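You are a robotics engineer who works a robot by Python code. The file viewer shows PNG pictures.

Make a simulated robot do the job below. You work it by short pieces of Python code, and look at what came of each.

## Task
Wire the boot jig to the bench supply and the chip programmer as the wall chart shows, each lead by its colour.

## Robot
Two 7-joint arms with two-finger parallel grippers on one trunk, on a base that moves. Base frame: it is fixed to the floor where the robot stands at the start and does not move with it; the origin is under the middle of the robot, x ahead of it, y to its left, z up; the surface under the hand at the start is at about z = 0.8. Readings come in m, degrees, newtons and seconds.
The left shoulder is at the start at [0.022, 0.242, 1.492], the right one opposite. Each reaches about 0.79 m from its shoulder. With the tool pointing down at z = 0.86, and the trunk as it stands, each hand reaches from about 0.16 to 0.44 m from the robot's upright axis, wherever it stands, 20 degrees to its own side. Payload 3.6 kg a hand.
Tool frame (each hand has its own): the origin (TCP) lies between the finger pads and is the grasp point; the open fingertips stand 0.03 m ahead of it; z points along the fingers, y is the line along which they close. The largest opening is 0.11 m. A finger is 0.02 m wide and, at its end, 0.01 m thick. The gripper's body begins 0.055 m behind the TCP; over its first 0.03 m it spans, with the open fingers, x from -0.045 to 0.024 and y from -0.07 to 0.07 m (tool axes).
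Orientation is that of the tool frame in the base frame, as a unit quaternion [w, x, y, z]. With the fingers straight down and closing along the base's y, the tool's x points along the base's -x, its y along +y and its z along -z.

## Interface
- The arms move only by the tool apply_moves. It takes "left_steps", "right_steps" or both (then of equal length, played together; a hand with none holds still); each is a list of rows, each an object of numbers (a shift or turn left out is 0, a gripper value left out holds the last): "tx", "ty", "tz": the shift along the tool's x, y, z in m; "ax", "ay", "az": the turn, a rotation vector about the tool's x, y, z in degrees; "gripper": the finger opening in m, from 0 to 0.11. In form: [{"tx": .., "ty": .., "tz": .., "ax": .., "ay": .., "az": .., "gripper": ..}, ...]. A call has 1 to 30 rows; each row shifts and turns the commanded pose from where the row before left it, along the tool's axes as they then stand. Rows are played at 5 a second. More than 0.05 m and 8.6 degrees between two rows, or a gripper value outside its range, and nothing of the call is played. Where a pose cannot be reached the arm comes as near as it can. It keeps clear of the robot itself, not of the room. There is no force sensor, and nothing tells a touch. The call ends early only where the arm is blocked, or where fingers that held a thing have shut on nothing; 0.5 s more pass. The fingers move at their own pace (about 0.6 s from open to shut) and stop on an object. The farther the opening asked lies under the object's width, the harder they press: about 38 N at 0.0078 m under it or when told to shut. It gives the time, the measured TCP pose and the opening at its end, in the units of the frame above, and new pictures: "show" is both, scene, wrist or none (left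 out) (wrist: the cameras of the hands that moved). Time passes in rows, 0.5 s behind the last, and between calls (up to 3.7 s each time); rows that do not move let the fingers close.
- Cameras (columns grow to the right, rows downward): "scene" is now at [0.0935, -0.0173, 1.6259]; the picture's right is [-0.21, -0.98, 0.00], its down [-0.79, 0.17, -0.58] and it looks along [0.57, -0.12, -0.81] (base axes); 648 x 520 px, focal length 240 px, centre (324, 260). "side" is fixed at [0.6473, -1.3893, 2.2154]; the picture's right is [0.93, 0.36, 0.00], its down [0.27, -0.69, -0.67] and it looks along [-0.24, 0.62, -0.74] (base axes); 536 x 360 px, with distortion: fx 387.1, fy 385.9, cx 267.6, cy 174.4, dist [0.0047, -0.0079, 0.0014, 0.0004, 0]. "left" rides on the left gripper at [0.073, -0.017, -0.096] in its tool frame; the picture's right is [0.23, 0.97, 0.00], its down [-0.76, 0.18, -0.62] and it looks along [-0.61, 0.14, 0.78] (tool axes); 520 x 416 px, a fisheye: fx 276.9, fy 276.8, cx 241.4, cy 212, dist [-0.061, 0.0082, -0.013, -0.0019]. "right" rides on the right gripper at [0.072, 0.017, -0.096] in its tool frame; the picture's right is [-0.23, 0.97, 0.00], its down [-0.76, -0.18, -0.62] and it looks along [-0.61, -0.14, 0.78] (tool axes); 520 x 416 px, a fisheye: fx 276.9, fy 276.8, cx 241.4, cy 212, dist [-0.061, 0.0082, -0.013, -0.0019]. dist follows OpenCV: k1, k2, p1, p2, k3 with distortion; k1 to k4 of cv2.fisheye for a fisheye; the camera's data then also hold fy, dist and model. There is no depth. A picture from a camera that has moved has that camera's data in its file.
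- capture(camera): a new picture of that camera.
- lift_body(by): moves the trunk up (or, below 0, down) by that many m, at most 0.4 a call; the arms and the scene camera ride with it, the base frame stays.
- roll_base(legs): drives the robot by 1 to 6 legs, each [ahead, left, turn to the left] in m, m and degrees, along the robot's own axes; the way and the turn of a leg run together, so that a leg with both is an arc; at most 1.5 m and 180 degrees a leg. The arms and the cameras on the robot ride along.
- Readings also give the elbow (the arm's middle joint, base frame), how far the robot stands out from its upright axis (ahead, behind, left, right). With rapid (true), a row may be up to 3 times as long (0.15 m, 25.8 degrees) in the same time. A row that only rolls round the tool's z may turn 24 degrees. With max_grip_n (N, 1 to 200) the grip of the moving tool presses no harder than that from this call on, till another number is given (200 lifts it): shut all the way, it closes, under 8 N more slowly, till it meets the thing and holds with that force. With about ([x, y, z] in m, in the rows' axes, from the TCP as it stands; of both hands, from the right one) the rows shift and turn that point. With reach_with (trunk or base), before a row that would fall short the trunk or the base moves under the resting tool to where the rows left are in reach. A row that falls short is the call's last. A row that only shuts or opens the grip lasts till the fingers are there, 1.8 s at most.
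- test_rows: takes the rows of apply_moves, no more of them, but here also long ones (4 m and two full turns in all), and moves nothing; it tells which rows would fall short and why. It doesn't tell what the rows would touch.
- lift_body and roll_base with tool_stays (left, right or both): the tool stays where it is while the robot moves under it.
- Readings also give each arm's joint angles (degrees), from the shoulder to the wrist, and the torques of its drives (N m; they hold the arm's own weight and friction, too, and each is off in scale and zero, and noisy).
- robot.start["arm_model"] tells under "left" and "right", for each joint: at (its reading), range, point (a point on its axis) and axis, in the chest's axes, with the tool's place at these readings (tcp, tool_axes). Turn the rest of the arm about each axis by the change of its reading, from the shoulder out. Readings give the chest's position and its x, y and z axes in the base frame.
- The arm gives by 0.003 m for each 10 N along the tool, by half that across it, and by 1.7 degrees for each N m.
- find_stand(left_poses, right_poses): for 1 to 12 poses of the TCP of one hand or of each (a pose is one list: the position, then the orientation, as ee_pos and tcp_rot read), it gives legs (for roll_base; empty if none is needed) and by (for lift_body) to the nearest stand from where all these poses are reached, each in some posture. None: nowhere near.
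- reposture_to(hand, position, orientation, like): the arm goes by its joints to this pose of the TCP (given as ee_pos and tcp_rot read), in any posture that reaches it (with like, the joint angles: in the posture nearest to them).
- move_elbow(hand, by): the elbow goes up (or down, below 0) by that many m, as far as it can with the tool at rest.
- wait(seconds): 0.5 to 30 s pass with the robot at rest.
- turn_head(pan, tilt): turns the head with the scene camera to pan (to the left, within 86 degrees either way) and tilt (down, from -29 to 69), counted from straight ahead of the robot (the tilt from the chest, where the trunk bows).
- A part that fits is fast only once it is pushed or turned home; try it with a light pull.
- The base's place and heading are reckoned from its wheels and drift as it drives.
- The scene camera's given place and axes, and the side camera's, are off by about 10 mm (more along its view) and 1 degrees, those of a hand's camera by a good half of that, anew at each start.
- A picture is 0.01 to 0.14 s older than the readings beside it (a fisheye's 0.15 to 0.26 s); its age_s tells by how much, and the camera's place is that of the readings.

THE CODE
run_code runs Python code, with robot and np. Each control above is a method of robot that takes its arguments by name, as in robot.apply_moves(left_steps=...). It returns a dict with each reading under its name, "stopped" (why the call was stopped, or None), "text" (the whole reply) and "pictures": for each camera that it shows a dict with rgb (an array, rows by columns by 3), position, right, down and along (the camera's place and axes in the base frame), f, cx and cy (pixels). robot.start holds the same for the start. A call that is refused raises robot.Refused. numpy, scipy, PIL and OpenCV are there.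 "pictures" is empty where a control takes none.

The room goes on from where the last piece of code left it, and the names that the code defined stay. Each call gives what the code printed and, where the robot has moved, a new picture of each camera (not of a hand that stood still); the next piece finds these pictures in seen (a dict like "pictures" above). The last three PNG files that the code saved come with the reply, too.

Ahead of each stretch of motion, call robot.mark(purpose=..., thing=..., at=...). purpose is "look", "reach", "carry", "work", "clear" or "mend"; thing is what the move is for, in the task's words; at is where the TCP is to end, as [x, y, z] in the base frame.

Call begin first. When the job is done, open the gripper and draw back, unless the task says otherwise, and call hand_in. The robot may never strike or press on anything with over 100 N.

Request:
begin()

```text
The code runs in /workdir/runs/start0.
time: 0.0
left_ee_pos: [0.5022, 0.1499, 1.1867]
left_tcp_rot: [-0.001, -0.001, 1.0, -0.001]
left_width: 0.1098
left_joint angles: [60.6, 23.6, -63.0, 78.7, 101.4, -120.0, 87.7]
left_joint torques: [17.16, -0.19, 5.09, 1.64, 0.17, -0.12, 0.2]
left_elbow: [0.286, 0.3454, 1.3583]
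right_ee_pos: [0.4332, -0.2014, 1.2202]
right_tcp_rot: [0.0, 0.0, 1.0, 0.0]
right_width: 0.1098
right_joint angles: [76.5, 43.3, -86.5, 102.8, -134.0, 104.5, -153.3]
right_joint torques: [15.91, -0.66, 7.03, 1.18, -0.09, 0.09, 0.29]
right_elbow: [0.2642, -0.4361, 1.436]
trunk travel left (down, up): [-0.605, 0.158]
robot x, y, heading: [0.0002, -0.0024, -0.1]
stands out: [0.555, 0.27, 0.42, 0.5]
chest position: [0.0039, -0.0006, 1.4914]
chest axes: [[1.0, 0.0, -0.0069], [0.0, 1.0, 0.0], [0.0069, 0.0, 1.0]]
head pan, tilt: [-12.2, 54.3]
at 0 s; pictures: scene, right, left, side
```

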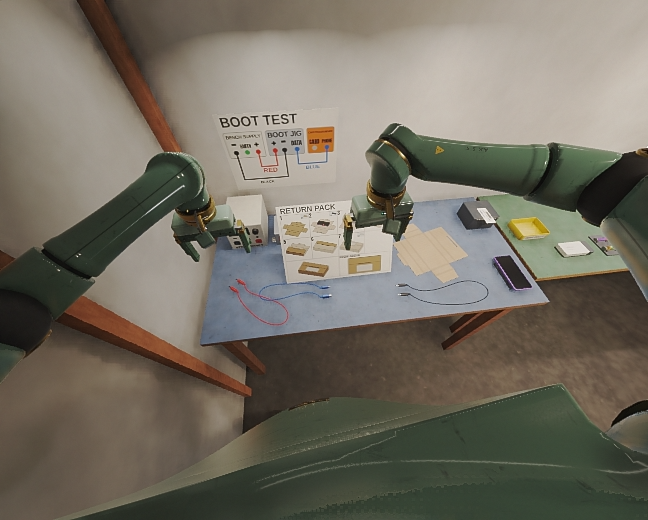

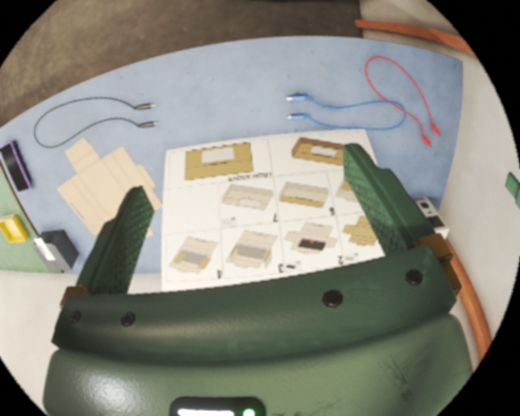

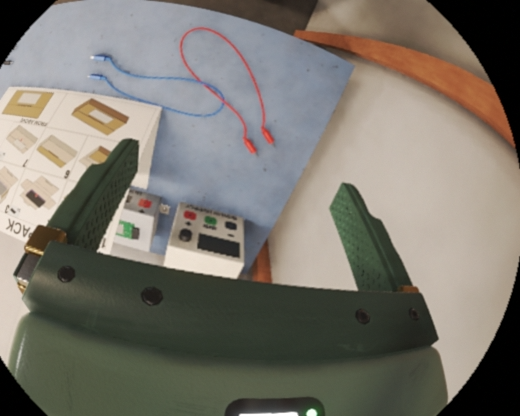

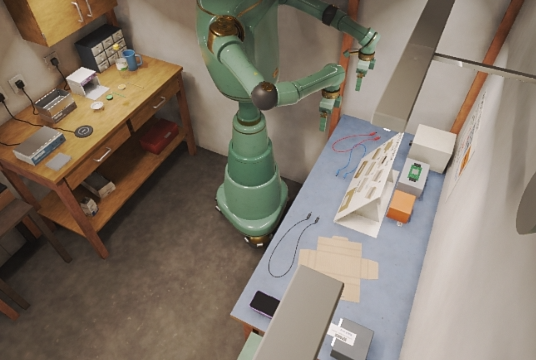

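```python
from PIL import Image
import cv2, json
print(robot.start.keys())
print(robot.start['arm_model'])
P=robot.start['pictures']
for k,v in P.items():
    print(k,{a:(b if a!='rgb' else b.shape) for a,b in v.items()})
def crop(pic,box,scale,name):
    im=Image.fromarray(np.asarray(pic['rgb'],dtype=np.uint8)).crop(box)
    im=im.resize((int(im.width*scale),int(im.height*scale)),Image.LANCZOS); im.save(name)
crop(P['scene'],(200,95,360,200),7,'a.png')
crop(P['scene'],(190,180,420,350),5,'b.png')
crop(P['side'],(300,100,480,260),6,'c.png')
```

```text
dict_keys(['stopped', 'text', 'time', 'left_ee_pos', 'left_tcp_rot', 'left_width', 'left_joint angles', 'left_joint torques', 'left_elbow', 'right_ee_pos', 'right_tcp_rot', 'right_width', 'right_joint angles', 'right_joint torques', 'right_elbow', 'trunk travel left (down, up)', 'robot x, y, heading', 'stands out', 'chest position', 'chest axes', 'head pan, tilt', 'pictures', 'arm_model'])
{'left': {'at': [60.59, 23.56, -62.96, 78.69, 101.37, -120.0, 87.67], 'range': [[-66.0, 170.0], [-23.0, 147.0], [-147.0, 147.0], [2.0, 144.0], [-164.0, 164.0], [-164.0, 164.0], [-172.0, 172.0]], 'point': [[0.0193, 0.1737, 0.0002], [0.0193, 0.2418, 0.0002], [0.0941, 0.2792, -0.0419], [0.2841, 0.3426, -0.1336], [0.3665, 0.2922, -0.1359], [0.4996, 0.1507, -0.1106], [0.4999, 0.1507, -0.1656]], 'axis': [[0.0, -1.0, 0.0], [0.4907, 0.0, 0.8713], [-0.7987, -0.3996, 0.4498], [-0.2787, -0.4168, -0.8652], [-0.6795, 0.7222, -0.1291], [-0.8684, -0.0361, 0.4945], [-0.0065, -0.0001, 1.0]], 'slides': [False, False, False, False, False, False, False], 'tcp': [0.5008, 0.1508, -0.3006], 'tool_axes': [[-1.0, -0.001, -0.0065], [-0.001, 1.0, 0.0001], [0.0065, 0.0001, -1.0]]}, 'right': {'at': [76.5, 43.26, -86.47, 102.8, -134.01, 104.49, -153.28], 'range': [[-66.0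, 170.0], [-23.0, 147.0], [-147.0, 147.0], [2.0, 144.0], [-164.0, 164.0], [-164.0, 164.0], [-172.0, 172.0]], 'point': [[0.0193, -0.1736, 0.0003], [0.0193, -0.2416, 0.0003], [0.0856, -0.3058, -0.0156], [0.2601, -0.4343, -0.0556], [0.3312, -0.3697, -0.0665], [0.4303, -0.2012, -0.0781], [0.4306, -0.2012, -0.1331]], 'axis': [[0.0, -1.0, 0.0], [-0.2329, 0.0, -0.9725], [0.7082, -0.6853, -0.1696], [0.1914, -0.0448, 0.9805], [0.5057, 0.8607, -0.0594], [-0.3861, 0.7733, -0.5029], [0.0066, -0.0002, -1.0]], 'slides': [False, False, False, False, False, False, False], 'tcp': [0.4315, -0.2012, -0.2681], 'tool_axes': [[-1.0, -0.0001, -0.0066], [-0.0001, 1.0, -0.0002], [0.0066, -0.0002, -1.0]]}}
scene {'position': array([ 0.0935, -0.0173,  1.6259]), 'right': array([-2.116e-01, -9.774e-01,  1.000e-04]), 'down': array([-0.7943,  0.1719, -0.5828]), 'along': array([ 0.5696, -0.1233, -0.8126]), 'f': 239.9, 'cx': 324.0, 'cy': 260.0, 'age_s': 0.113, 'rgb': (520, 648, 3)}
right {'position': array([ 0.3617, -0.1844,  1.3163]), 'right': array([ 2.267e-01,  9.740e-01, -6.000e-04]), 'down': array([ 0.7621, -0.1771,  0.6229]), 'along': array([ 0.6065, -0.1416, -0.7823]), 'f': 276.9, 'cx': 241.4, 'cy': 212.0, 'fy': 276.8, 'dist': array([-0.061 ,  0.0082, -0.013 , -0.0019]), 'model': 'fisheye', 'age_s': 0.214, 'rgb': (416, 520, 3)}
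left {'position': array([0.4287, 0.1325, 1.282 ]), 'right': array([-2.296e-01,  9.733e-01,  3.000e-04]), 'down': array([0.7626, 0.1797, 0.6215]), 'along': array([ 0.6048,  0.1429, -0.7834]), 'f': 276.9, 'cx': 241.4, 'cy': 212.0, 'fy': 276.8, 'dist': array([-0.061 ,  0.0082, -0.013 , -0.0019]), 'model': 'fisheye', 'age_s': 0.188, 'rgb': (416, 520, 3)}
side {'position': array([ 0.6473, -1.3893,  2.2154]), 'right': array([0.9326, 0.3609, 0.    ]), 'down': array([ 0.2682, -0.693 , -0.6692]), 'along': array([-0.2415,  0.6241, -0.7431]), 'f': 387.1, 'cx': 267.6, 'cy': 174.4, 'fy': 385.9, 'dist': array([ 0.0047, -0.0079,  0.0014,  0.0004,  0.    ]), 'model': 'radial', 'age_s': 0.113, 'rgb': (360, 536, 3)}
at 0 s; pictures: a.png, b.png, c.png
```

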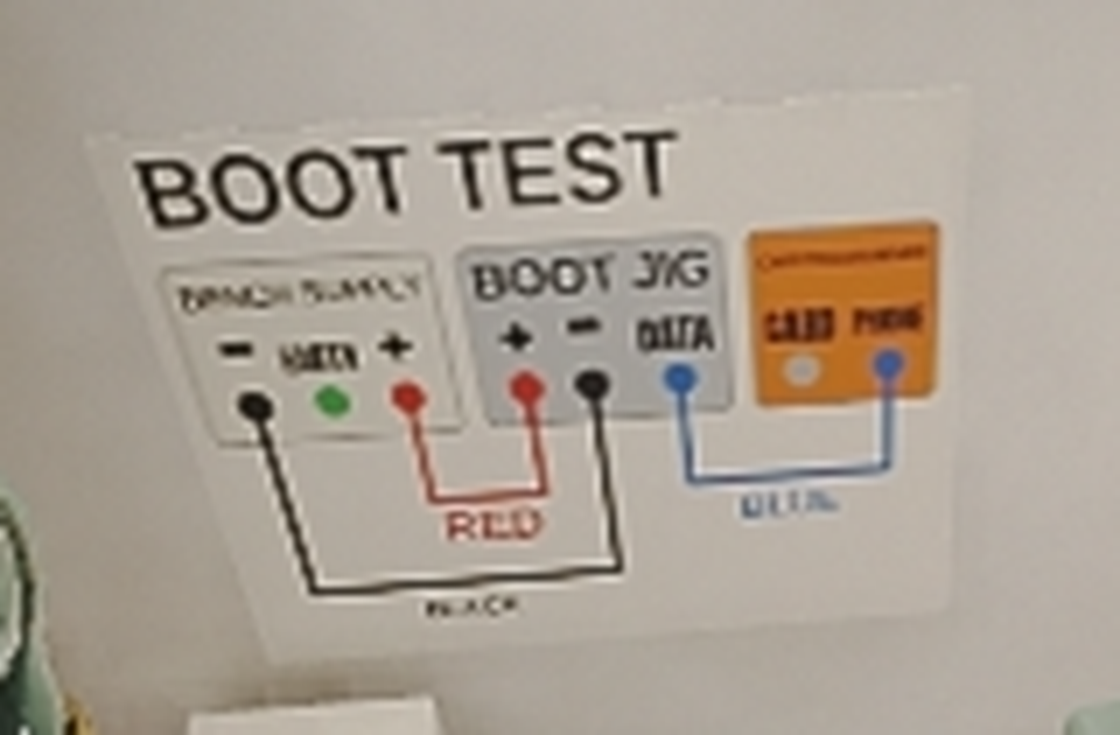

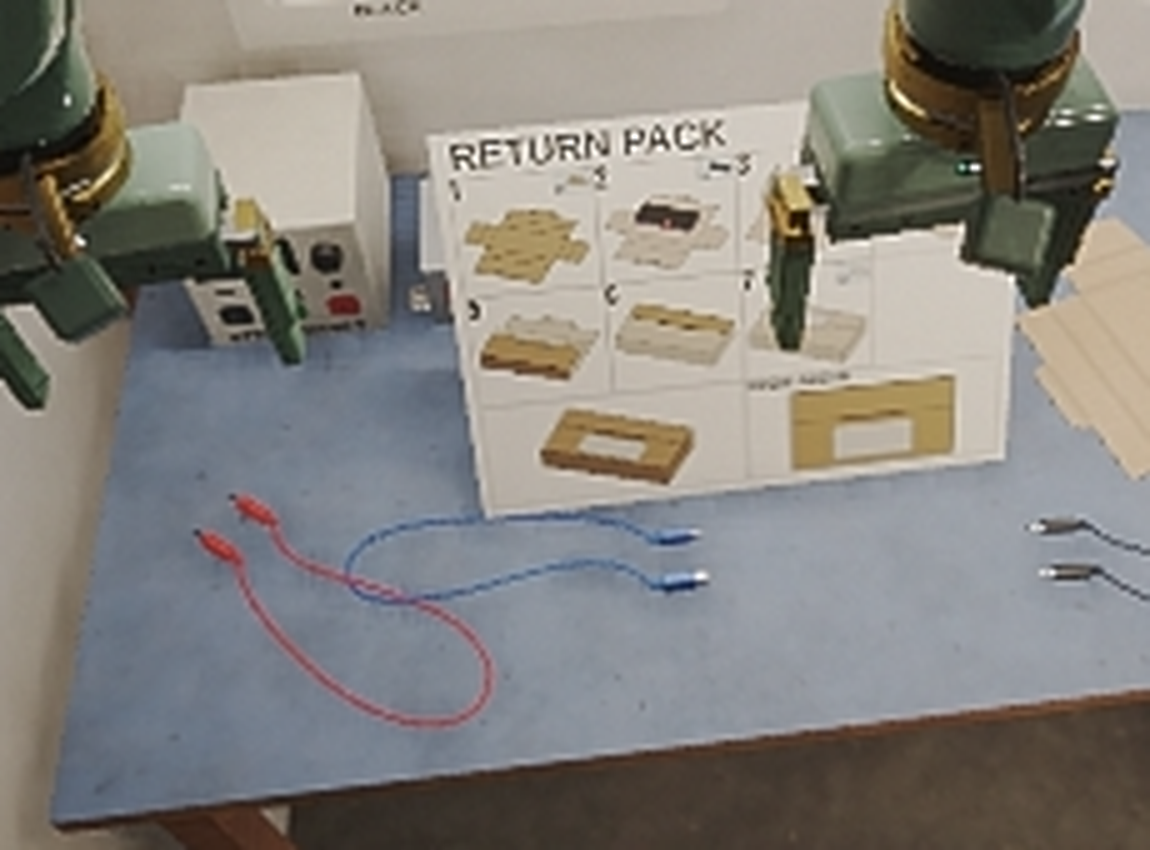

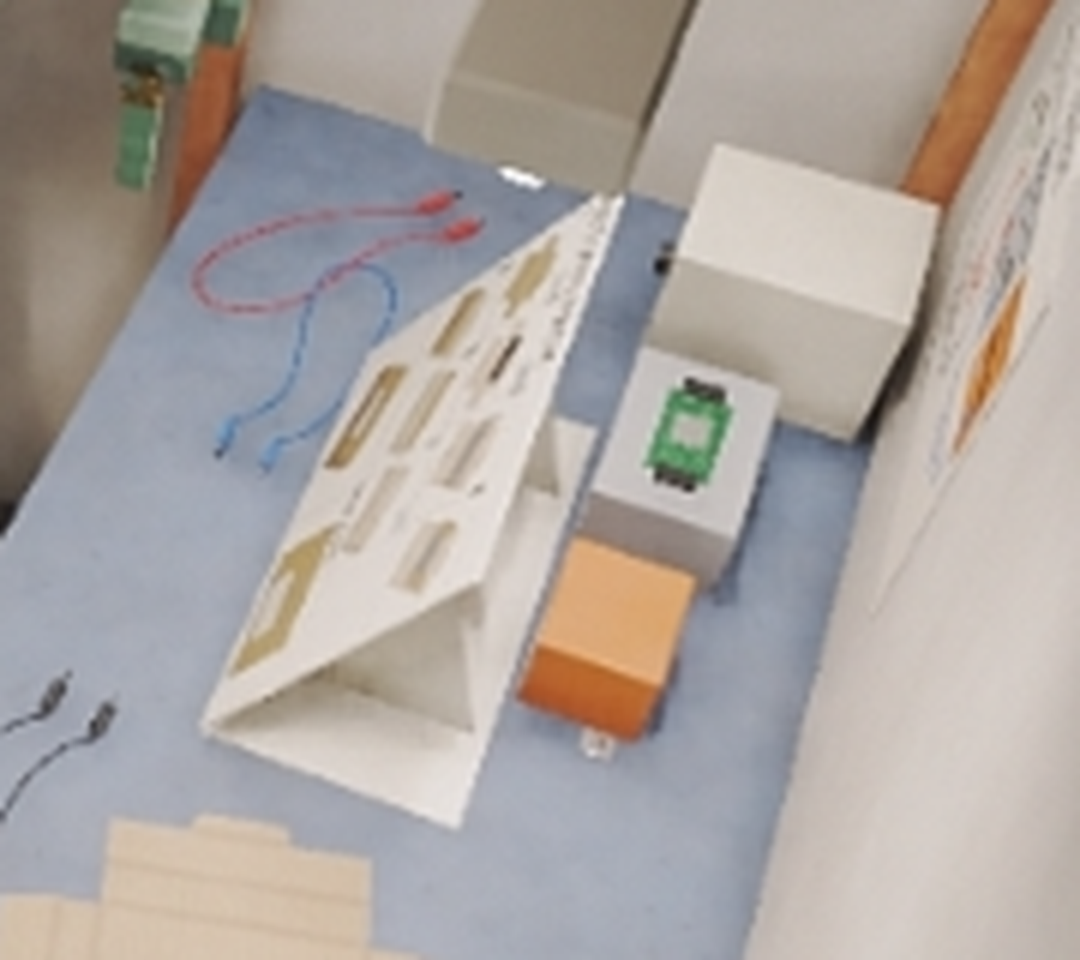

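```python
from scipy.spatial.transform import Rotation as Rot
def avg(cam,n=8):
    acc=None
    for i in range(n):
        r=robot.capture(camera=cam); p=r['pictures'][cam]
        a=np.asarray(p['rgb'],dtype=np.float32)
        acc=a if acc is None else acc+a
    q=dict(p); q['rgbf']=acc/n; q['rgb']=np.clip(acc/n+0.5,0,255).astype(np.uint8); q['reading']={k:v for k,v in r.items() if k!='pictures'}
    return q
def Rc(p): 
    R=np.array([p['right'],p['down'],p['along']],float).T
    u,s,vt=np.linalg.svd(R); return u@vt
def K(p): return np.array([[p['f'],0,p['cx']],[0,p.get('fy',p['f']),p['cy']],[0,0,1.]])
def rayc(p,uv):
    uv=np.array(uv,float).reshape(-1,1,2)
    if p.get('model')=='fisheye': n=cv2.fisheye.undistortPoints(uv,K(p),np.array(p['dist'],float))
    elif p.get('model')=='radial': n=cv2.undistortPoints(uv,K(p),np.array(p['dist'],float))
    else: n=cv2.undistortPoints(uv,K(p),None)
    n=n.reshape(-1,2); d=np.c_[n,np.ones(len(n))]; return d/np.linalg.norm(d,axis=1)[:,None]
def ray(p,uv): return rayc(p,uv)@Rc(p).T
def proj(p,X):
    X=np.array(X,float).reshape(-1,3); c=(X-p['position'])@Rc(p)
    if p.get('model')=='fisheye':
        r=np.hypot(c[:,0],c[:,1]); th=np.arctan2(r,c[:,2]); k=p['dist']
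        td=th*(1+k[0]*th**2+k[1]*th**4+k[2]*th**6+k[3]*th**8); s=td/np.maximum(r,1e-9)
        return np.c_[p['f']*c[:,0]*s+p['cx'],p['fy']*c[:,1]*s+p['cy']]
    d=np.array(p['dist'],float) if p.get('model')=='radial' else None
    return cv2.projectPoints(c,np.zeros(3),np.zeros(3),K(p),d)[0].reshape(-1,2)
def onplane(p,uv,z,ax=2):
    d=ray(p,uv); t=(z-p['position'][ax])/d[:,ax]; return p['position']+d*t[:,None]
def tri(*obs):
    A=np.zeros((3,3));b=np.zeros(3)
    for p,uv in obs:
        d=ray(p,uv)[0];M=np.eye(3)-np.outer(d,d);A+=M;b+=M@p['position']
    X=np.linalg.solve(A,b)
    return X,[np.round(proj(p,X)[0]-uv,1) for p,uv in obs]
np.set_printoptions(precision=4,suppress=True,linewidth=160)
S0={c:avg(c,8) for c in ['scene','side','left','right']}
print(S0['scene']['reading']['text'])
from PIL import ImageDraw
def gcrop(pic,box,scale,name,step=10,pts=None,gain=1.0):
    a=np.clip(np.asarray(pic.get('rgbf',pic['rgb']),dtype=np.float32)*gain,0,255).astype(np.uint8)
    im=Image.fromarray(a).crop(box)
    im=im.resize((int(im.width*scale),int(im.height*scale)),Image.BICUBIC); d=ImageDraw.Draw(im)
    for u in range((box[0]//step+1)*step,box[2],step):
        x=(u-box[0]+0.5)*scale; d.line([(x,0),(x,8)],fill=(255,255,0)); d.text((x-8,9),str(u),fill=(255,255,0))
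    for v in range((box[1]//step+1)*step,box[3],step):
        y=(v-box[1]+0.5)*scale; d.line([(0,y),(8,y)],fill=(255,255,0)); d.text((9,y-5),str(v),fill=(255,255,0))
    if pts is not None:
        for u,v in pts:
            x=(u-box[0]+0.5)*scale;y=(v-box[1]+0.5)*scale
            d.line([(x-5,y),(x+5,y)],fill=(255,0,255)); d.line([(x,y-5),(x,y+5)],fill=(255,0,255))
    im.save(name); return im
gcrop(S0['left'],(80,150,280,290),6,'a.png')
gcrop(S0['left'],(60,10,300,170),5,'b.png')
gcrop(S0['right'],(0,40,460,200),3,'c.png',20)
```

```text
taken
at 0 s; pictures: a.png, b.png, c.png
```

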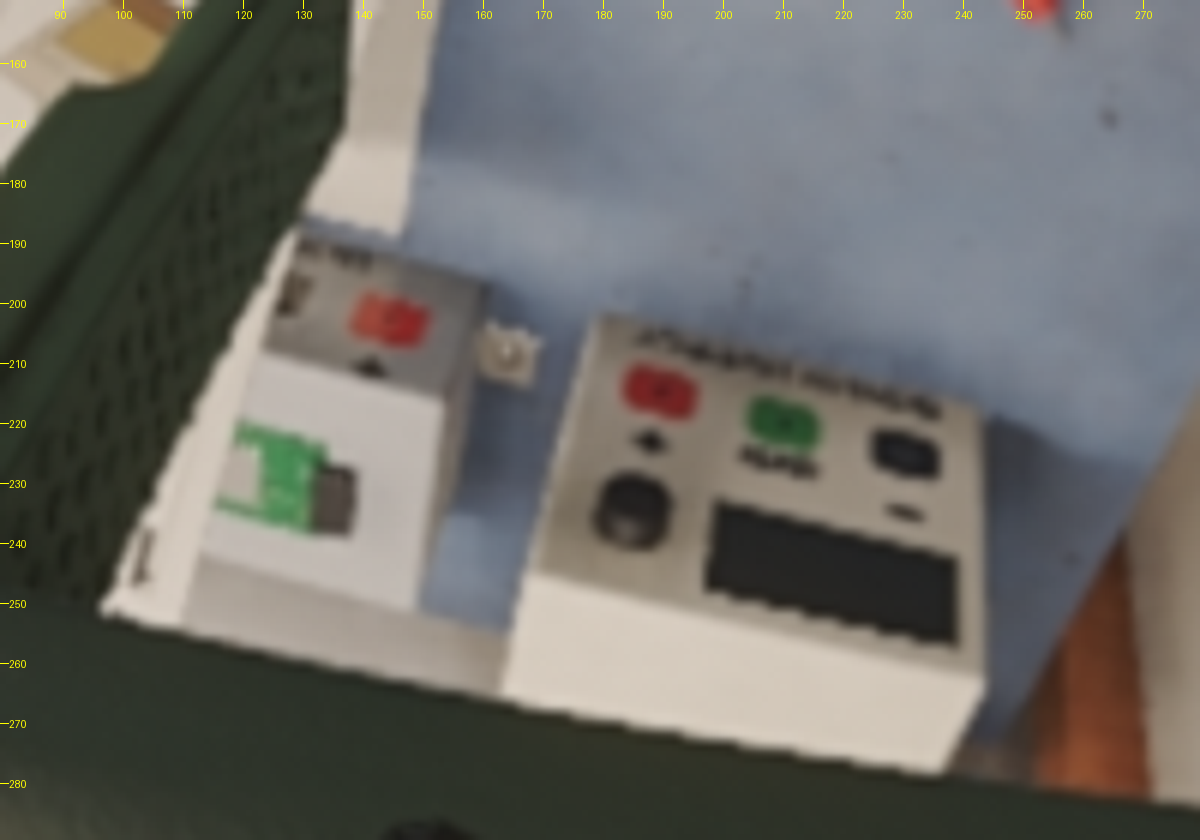

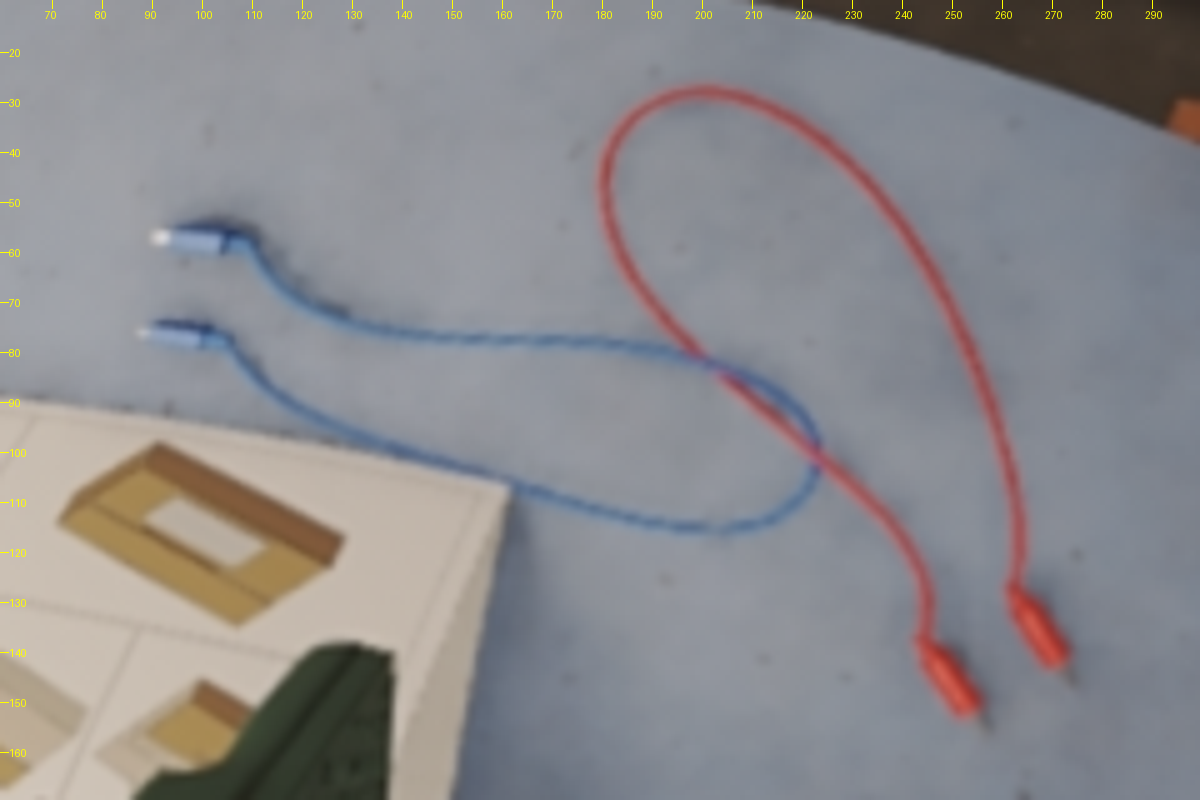

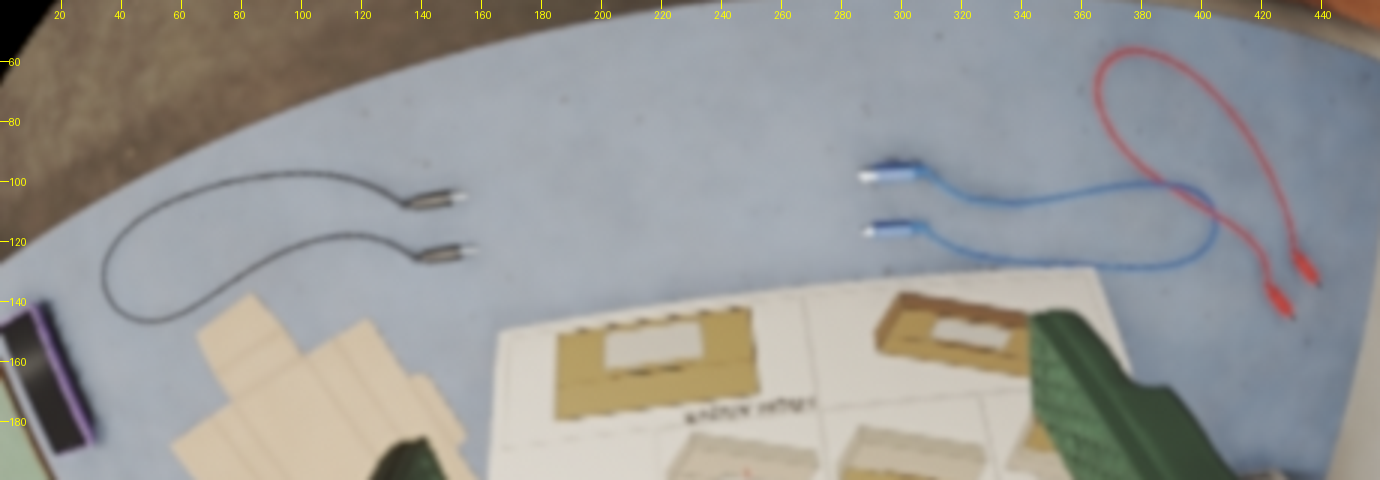

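```python
gcrop(S0['scene'],(190,180,420,350),6,'a.png')
gcrop(S0['side'],(300,100,480,260),7,'b.png')
gcrop(S0['scene'],(370,180,648,350),5,'c.png')
```

```text
at 0 s; pictures: a.png, b.png, c.png
```

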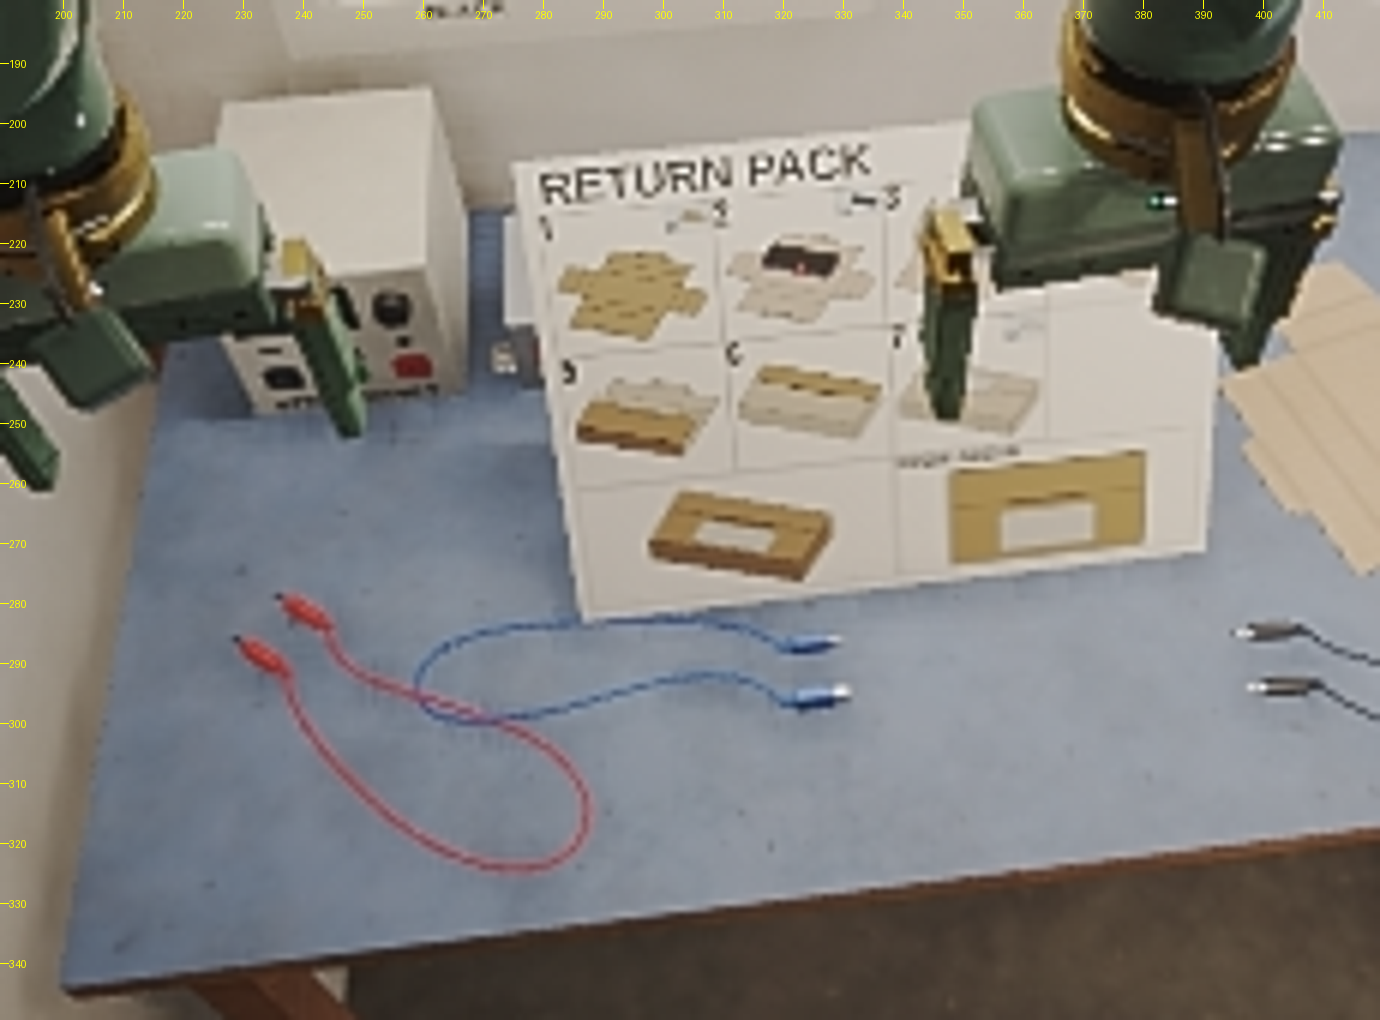

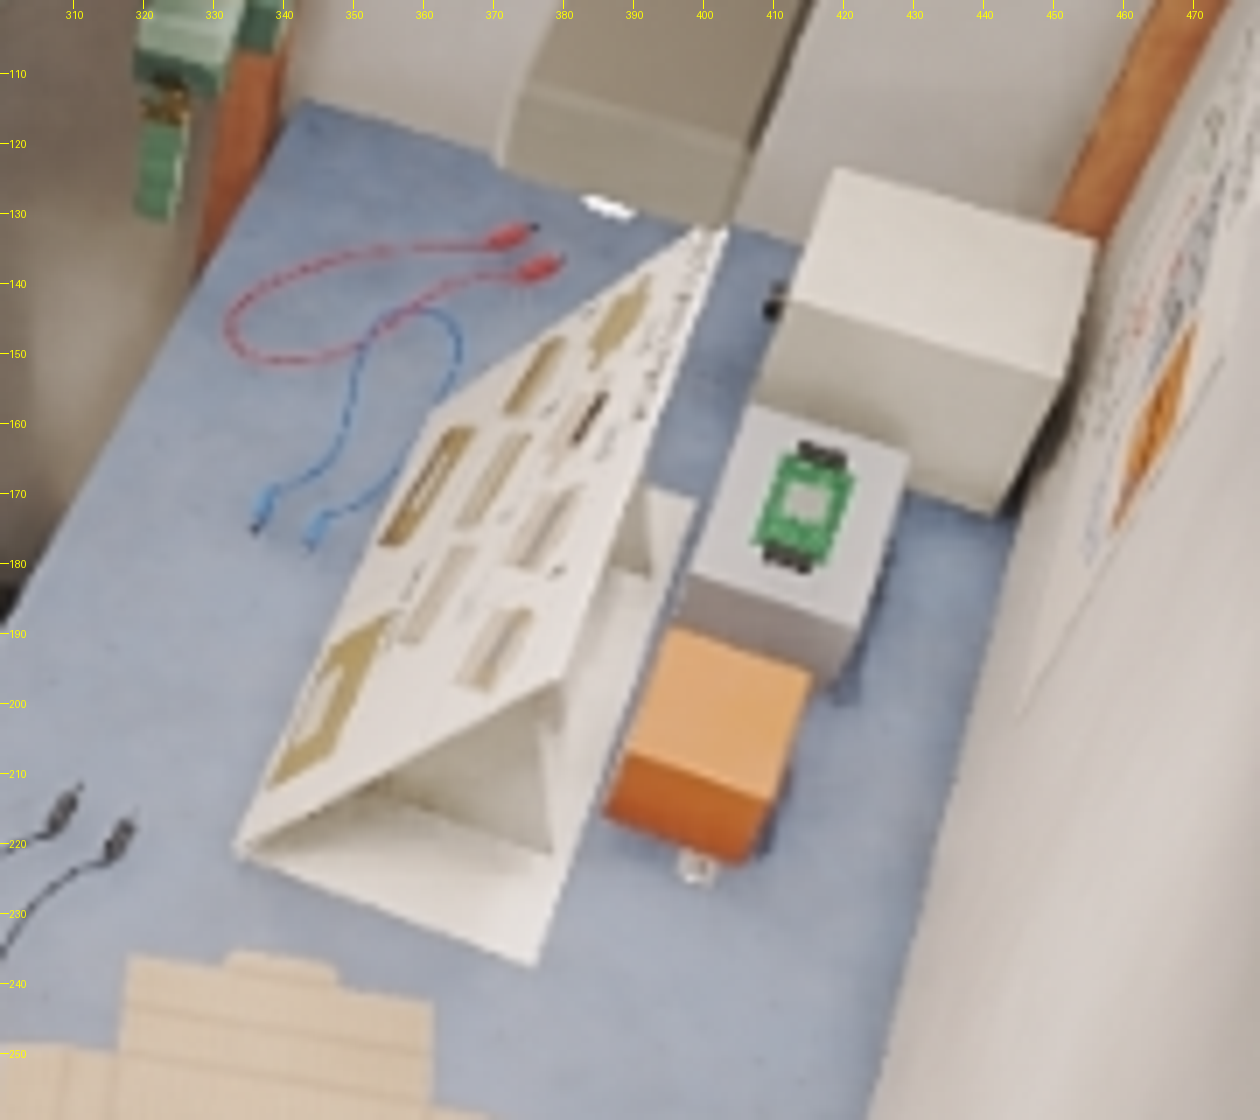

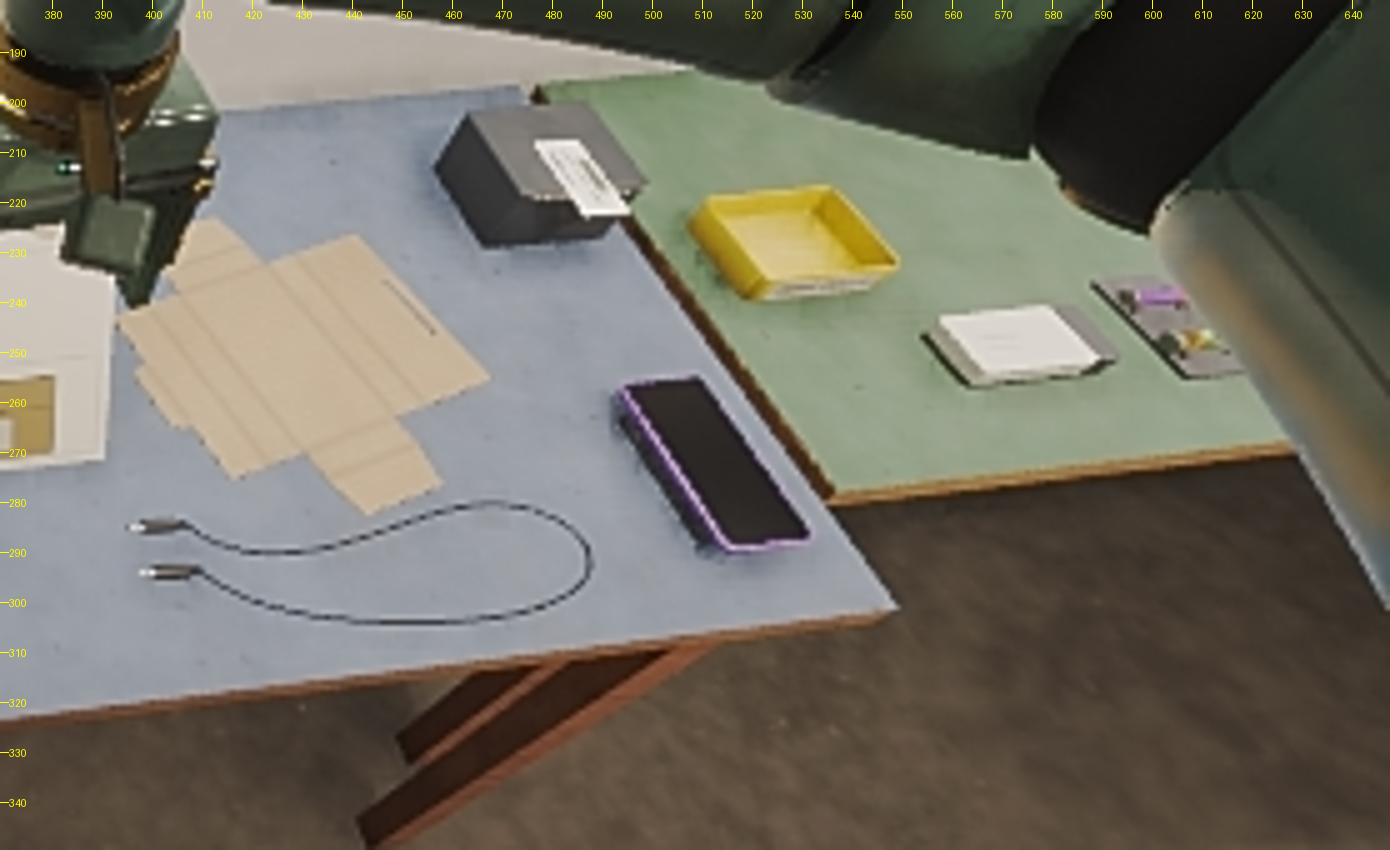

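```python
from scipy.optimize import least_squares
O={'scene':dict(cBL=(286.8,283.0),cBR=(390.5,271.2),cTL=(274.7,206.8),rA=(233.2,289.0),rB=(240.3,281.3),bA=(329.8,294.7),bC=(328.8,286.2),k1=(404,294),k2=(401.8,284.7),tFL=(199.8,344.2),sTBL=(226.8,196.7),sTBR=(261.3,194.2),sTFR=(260.3,223.3),sBFL=(232,248.5),sRed=(258,240.3),sBlk=(236.8,242.5),jtab=(273.5,239)),
'side':dict(cBL=(361.2,158.1),cBR=(333.1,220.9),cbBL=(399.1,171.1),rA=(372.2,133.4),rB=(376.4,137.9),bA=(336.2,174.6),bC=(343.6,177.8),k1=(308.6,215.2),k2=(316.6,219.5),tFL=(342.9,113.6),sTBL=(456.4,133.9),sTBR=(450.6,153.6),sTFR=(412.4,142.1),sTFL=(419.1,123.5),jTFL=(406.8,157.2),jTBL=(429.4,164.5)),
'left':dict(sTFR=(167.5,244.8),sTFL=(243.7,262.5),sBFL=(243.8,218.2),sRed=(189.5,214.7),sBlk=(230.3,225.2),jtab=(164.2,208.5),jTFL=(153.3,216.2),jTBL=(149,251.2),cbBL=(146.8,188.8),cTL=(96.2,251.2),cBL=(161.9,106.7),rA=(267.5,135.9),rB=(249.7,145.9),bA=(91.5,56.9),bC=(88.1,76.1)),
'right':dict(cBL=(364.2,128.8),cBR=(166.2,150.2),rA=(434.8,128.8),rB=(425.8,139.2),bA=(288.5,98.5),bC=(289.2,116.8),k1=(143.5,106.2),k2=(147.2,123.8))}
def adj(p,x):
    q=dict(p);R0=Rc(p);R=R0@Rot.from_rotvec(x[3:6]).as_matrix()
    q['position']=p['position']+R0@x[:3];q['right'],q['down'],q['along']=R.T;return q
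names=sorted({n for c in O for n in O[c]});cams=list(O)
X0=np.array([tri(*[(S0[c],O[c][n]) for c in cams if n in O[c]])[0] for n in names])
sig={'scene':(0.01,1),'side':(0.01,1),'left':(0.005,0.55),'right':(0.005,0.55)}
def res(x):
    r=[];X=x[24:].reshape(-1,3)
    for i,c in enumerate(cams):
        q=adj(S0[c],x[6*i:6*i+6]); ns=list(O[c])
        r+=list(((proj(q,X[[names.index(n) for n in ns]])-np.array([O[c][n] for n in ns]))/0.5).ravel())
        r+=list(x[6*i:6*i+3]/sig[c][0]*1.5)+list(np.degrees(x[6*i+3:6*i+6])/sig[c][1]*1.5)
    return np.array(r)
s=least_squares(res,np.r_[np.zeros(24),X0.ravel()],loss='soft_l1')
C0={c:adj(S0[c],s.x[6*i:6*i+6]) for i,c in enumerate(cams)}
for i,c in enumerate(cams): print(c,s.x[6*i:6*i+3],np.degrees(s.x[6*i+3:6*i+6]))
for n,X,x0 in zip(names,s.x[24:].reshape(-1,3),X0): print(n,X,x0,[np.round(proj(C0[c],X)[0]-O[c][n],1) for c in cams if n in O[c]])
```

```text
scene [-0.0002 -0.0011  0.0119] [ 0.0002 -0.0106  0.1155]
side [-0.0017 -0.001  -0.0006] [-0.8054 -0.1912  0.3256]
left [0.0008 0.0018 0.0003] [-0.0526  0.1932 -0.1021]
right [-0.0014 -0.0014 -0.0011] [ 0.1336  0.1127 -0.0093]
bA [ 0.5045 -0.1288  0.8137] [ 0.4997 -0.1235  0.8343] [array([ 0.2, -0.2]), array([-0. , -0.4]), array([0.2, 0.3]), array([-0.1, -0.3])]
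bC [ 0.5434 -0.1336  0.8112] [ 0.5373 -0.1283  0.8315] [array([ 0.2, -0.5]), array([ 0.2, -0.3]), array([ 0.3, -0.2]), array([-0.2,  0.1])]
cBL [0.5942 0.0252 0.8064] [0.5861 0.0259 0.831 ] [array([-0.5, -0.2]), array([-0.1,  0.3]), array([-0.2,  0. ]), array([ 0. , -0.2])]
cBR [ 0.5585 -0.3918  0.8054] [ 0.5526 -0.3821  0.8284] [array([ 0.1, -0. ]), array([-0.2,  0. ]), array([0.1, 0.1])]
cTL [0.6855 0.0146 1.0816] [0.6956 0.0118 1.0874] [array([0.2, 7.3]), array([-0. ,  0.2])]
cbBL [0.7847 0.0085 0.8042] [0.775  0.0153 0.8303] [array([ 0.1, -0. ]), array([-0., -0.])]
jTBL [0.9046 0.0333 0.8734] [0.8944 0.0392 0.8945] [array([ 0.2, -0.1]), array([-0. , -0.1])]
jTFL [0.7977 0.042  0.8733] [0.7883 0.0482 0.8974] [array([-0.2,  0.1]), array([0. , 0.1])]
jtab [0.8252 0.0526 0.8104] [0.8054 0.053  0.8318] [array([-0. ,  0.1]), array([-0.,  0.])]
k1 [ 0.4503 -0.4027  0.8084] [ 0.4464 -0.3925  0.8316] [array([ 0.2, -0.2]), array([-0.1,  0. ]), array([ 0.1, -0.1])]
k2 [ 0.4896 -0.4102  0.806 ] [ 0.4851 -0.4003  0.8293] [array([-0.1,  0.2]), array([-0., -0.]), array([-0. ,  0.1])]
rA [0.6111 0.2275 0.807 ] [0.6029 0.2229 0.8314] [array([-0.2, -0.2]), array([0.1, 0. ]), array([-0. , -0.1]), array([-0. , -0.1])]
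rB [0.639  0.2006 0.8061] [0.6298 0.1965 0.8311] [array([-0.1,  0.1]), array([0.2, 0.2]), array([-0. , -0.4]), array([0.2, 0.5])]
sBFL [0.8117 0.2315 0.8093] [0.7578 0.2161 0.8713] [array([ 0. , -0.1]), array([ 0., -0.])]
sBlk [0.8076 0.201  0.8457] [0.7586 0.1896 0.8993] [array([ 0., -0.]), array([ 0., -0.])]
sRed [0.7963 0.1132 0.8497] [0.7709 0.1114 0.8775] [array([-0. ,  0.2]), array([-0. ,  0.1])]
sTBL [0.9915 0.2146 0.9396] [0.9839 0.2212 0.9607] [array([-0., -0.]), array([-0.,  0.])]
sTBR [0.9754 0.0685 0.9393] [0.9679 0.0753 0.9597] [array([0.1, 0.2]), array([ 0.2, -0.2])]
sTFL [0.8157 0.2312 0.9367] [0.8064 0.2316 0.9604] [array([-0.1,  0.1]), array([0. , 0.1])]
sTFR [0.8025 0.0847 0.9376] [0.7915 0.0881 0.9571] [array([-0.1,  0.2]), array([ 0.1, -0. ]), array([-0.1,  0. ])]
tFL [0.4238 0.3376 0.8013] [0.4171 0.3366 0.8344] [array([-0.1, -0.1]), array([-0.3,  0.2])]
at 0 s; pictures: none, as the robot has not moved
```

```python
O['left'].pop('cTL');O['scene'].pop('cTL')
names=sorted({n for c in O for n in O[c]})
X0=np.array([tri(*[(S0[c],O[c][n]) for c in cams if n in O[c]])[0] for n in names])
s=least_squares(res,np.r_[np.zeros(24),X0.ravel()],loss='soft_l1')
C0={c:adj(S0[c],s.x[6*i:6*i+6]) for i,c in enumerate(cams)}
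CAL={c:s.x[6*i:6*i+6].copy() for i,c in enumerate(cams)}
for i,c in enumerate(cams): print(c,s.x[6*i:6*i+3],np.degrees(s.x[6*i+3:6*i+6]))
W0={}
for n,X,x0 in zip(names,s.x[24:].reshape(-1,3),X0): W0[n]=X;print(n,X,[np.round(proj(C0[c],X)[0]-O[c][n],1) for c in cams if n in O[c]])
zt=W0['cBL'][2]-0.003
print('card TL',tri((C0['scene'],(274.7,206.8)),(C0['side'],(403.6,132.0))))
print('card base BR',onplane(C0['side'],(376.1,237.6),zt+0.003))
print('prog BFR',onplane(C0['side'],(385.9,215.9),zt))
def topview(p,z,xr=(0.25,1.1),yr=(-1.25,0.45),res=0.00125,name=None,grid=0.1):
    xs=np.arange(xr[1],xr[0],-res);ys=np.arange(yr[1],yr[0],-res)
    Y,X=np.meshgrid(ys,xs);uv=proj(p,np.c_[X.ravel(),Y.ravel(),np.full(X.size,z)]).reshape(*X.shape,2).astype(np.float32)
    im=Image.fromarray(cv2.remap(p['rgb'],uv[...,0],uv[...,1],cv2.INTER_CUBIC));d=ImageDraw.Draw(im)
    for x in np.arange(np.ceil(xr[0]/grid)*grid,xr[1],grid):
        d.text((0,(xr[1]-x)/res),'%.3f'%x,fill=(255,255,0))
        for y in np.arange(np.ceil(yr[0]/grid)*grid,yr[1],grid):
            a,b=(yr[1]-y)/res,(xr[1]-x)/res;d.line([(a-3,b),(a+3,b)],fill=(255,255,0));d.line([(a,b-3),(a,b+3)],fill=(255,255,0));d.text((a,0),'%.3f'%y,fill=(255,255,0))
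    if name: im.save(name)
    return im
topview(C0['scene'],zt,name='a.png');topview(C0['side'],zt,name='b.png')
gcrop(S0['side'],(0,0,536,360),2.5,'c.png',20)
```

```text
scene [-0.0018 -0.0045  0.0103] [-0.1713  0.0653  0.0939]
side [-0.0019 -0.0005 -0.0007] [-0.791  -0.1735  0.3164]
left [0.0006 0.0005 0.0007] [-0.212   0.2446 -0.091 ]
right [-0.0011 -0.001  -0.0017] [ 0.1171  0.1045 -0.0316]
bA [ 0.5051 -0.1284  0.8128] [array([ 0.2, -0.1]), array([-0. , -0.3]), array([0.1, 0.3]), array([-0.1, -0.3])]
bC [ 0.544  -0.1333  0.8104] [array([ 0.1, -0.4]), array([ 0.2, -0.2]), array([ 0.2, -0.2]), array([-0.2,  0. ])]
cBL [0.5945 0.0257 0.8063] [array([-0.5, -0.2]), array([-0.1,  0.3]), array([-0.2,  0.1]), array([ 0.1, -0.3])]
cBR [ 0.5588 -0.3919  0.8058] [array([0., 0.]), array([-0.2,  0. ]), array([0.1, 0.1])]
cbBL [0.7851 0.009  0.804 ] [array([ 0.1, -0. ]), array([-0., -0.])]
jTBL [0.905  0.0337 0.8733] [array([ 0.2, -0.1]), array([-0. , -0.1])]
jTFL [0.798  0.0424 0.8731] [array([-0.2,  0.1]), array([0. , 0.1])]
jtab [0.8257 0.053  0.8103] [array([0. , 0.1]), array([-0.,  0.])]
k1 [ 0.4505 -0.4029  0.8088] [array([ 0.1, -0.2]), array([-0.1,  0. ]), array([ 0.1, -0. ])]
k2 [ 0.4898 -0.4104  0.8063] [array([-0.1,  0.2]), array([-0.1, -0. ]), array([-0.1,  0.1])]
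rA [0.6112 0.2278 0.8073] [array([-0.1, -0.2]), array([ 0.1, -0. ]), array([ 0. , -0.1]), array([-0. , -0.1])]
rB [0.6393 0.2009 0.8064] [array([-0. ,  0.1]), array([0.2, 0.2]), array([-0. , -0.4]), array([0.2, 0.5])]
sBFL [0.8104 0.2315 0.8114] [array([ 0. , -0.1]), array([ 0., -0.])]
sBlk [0.8058 0.2009 0.8481] [array([-0.,  0.]), array([-0.,  0.])]
sRed [0.7958 0.1136 0.8506] [array([-0. ,  0.2]), array([-0. ,  0.1])]
sTBL [0.9919 0.215  0.9396] [array([0., 0.]), array([ 0., -0.])]
sTBR [0.9758 0.0688 0.9393] [array([0.2, 0.2]), array([ 0.2, -0.2])]
sTFL [0.816  0.2315 0.9366] [array([-0.1,  0.2]), array([0. , 0.1])]
sTFR [0.8028 0.085  0.9375] [array([0. , 0.3]), array([0., 0.]), array([-0. ,  0.1])]
tFL [0.4244 0.3392 0.8007] [array([-0.1, -0.1]), array([-0.2,  0.1])]
card TL (array([0.7475, 0.011 , 1.0528]), [array([1.1, 1.3]), array([ 1. , -0.9])])
card base BR [[ 0.7505 -0.4101  0.8063]]
prog BFR [[ 0.7703 -0.2808  0.8033]]
at 0 s; pictures: a.png, b.png, c.png
```

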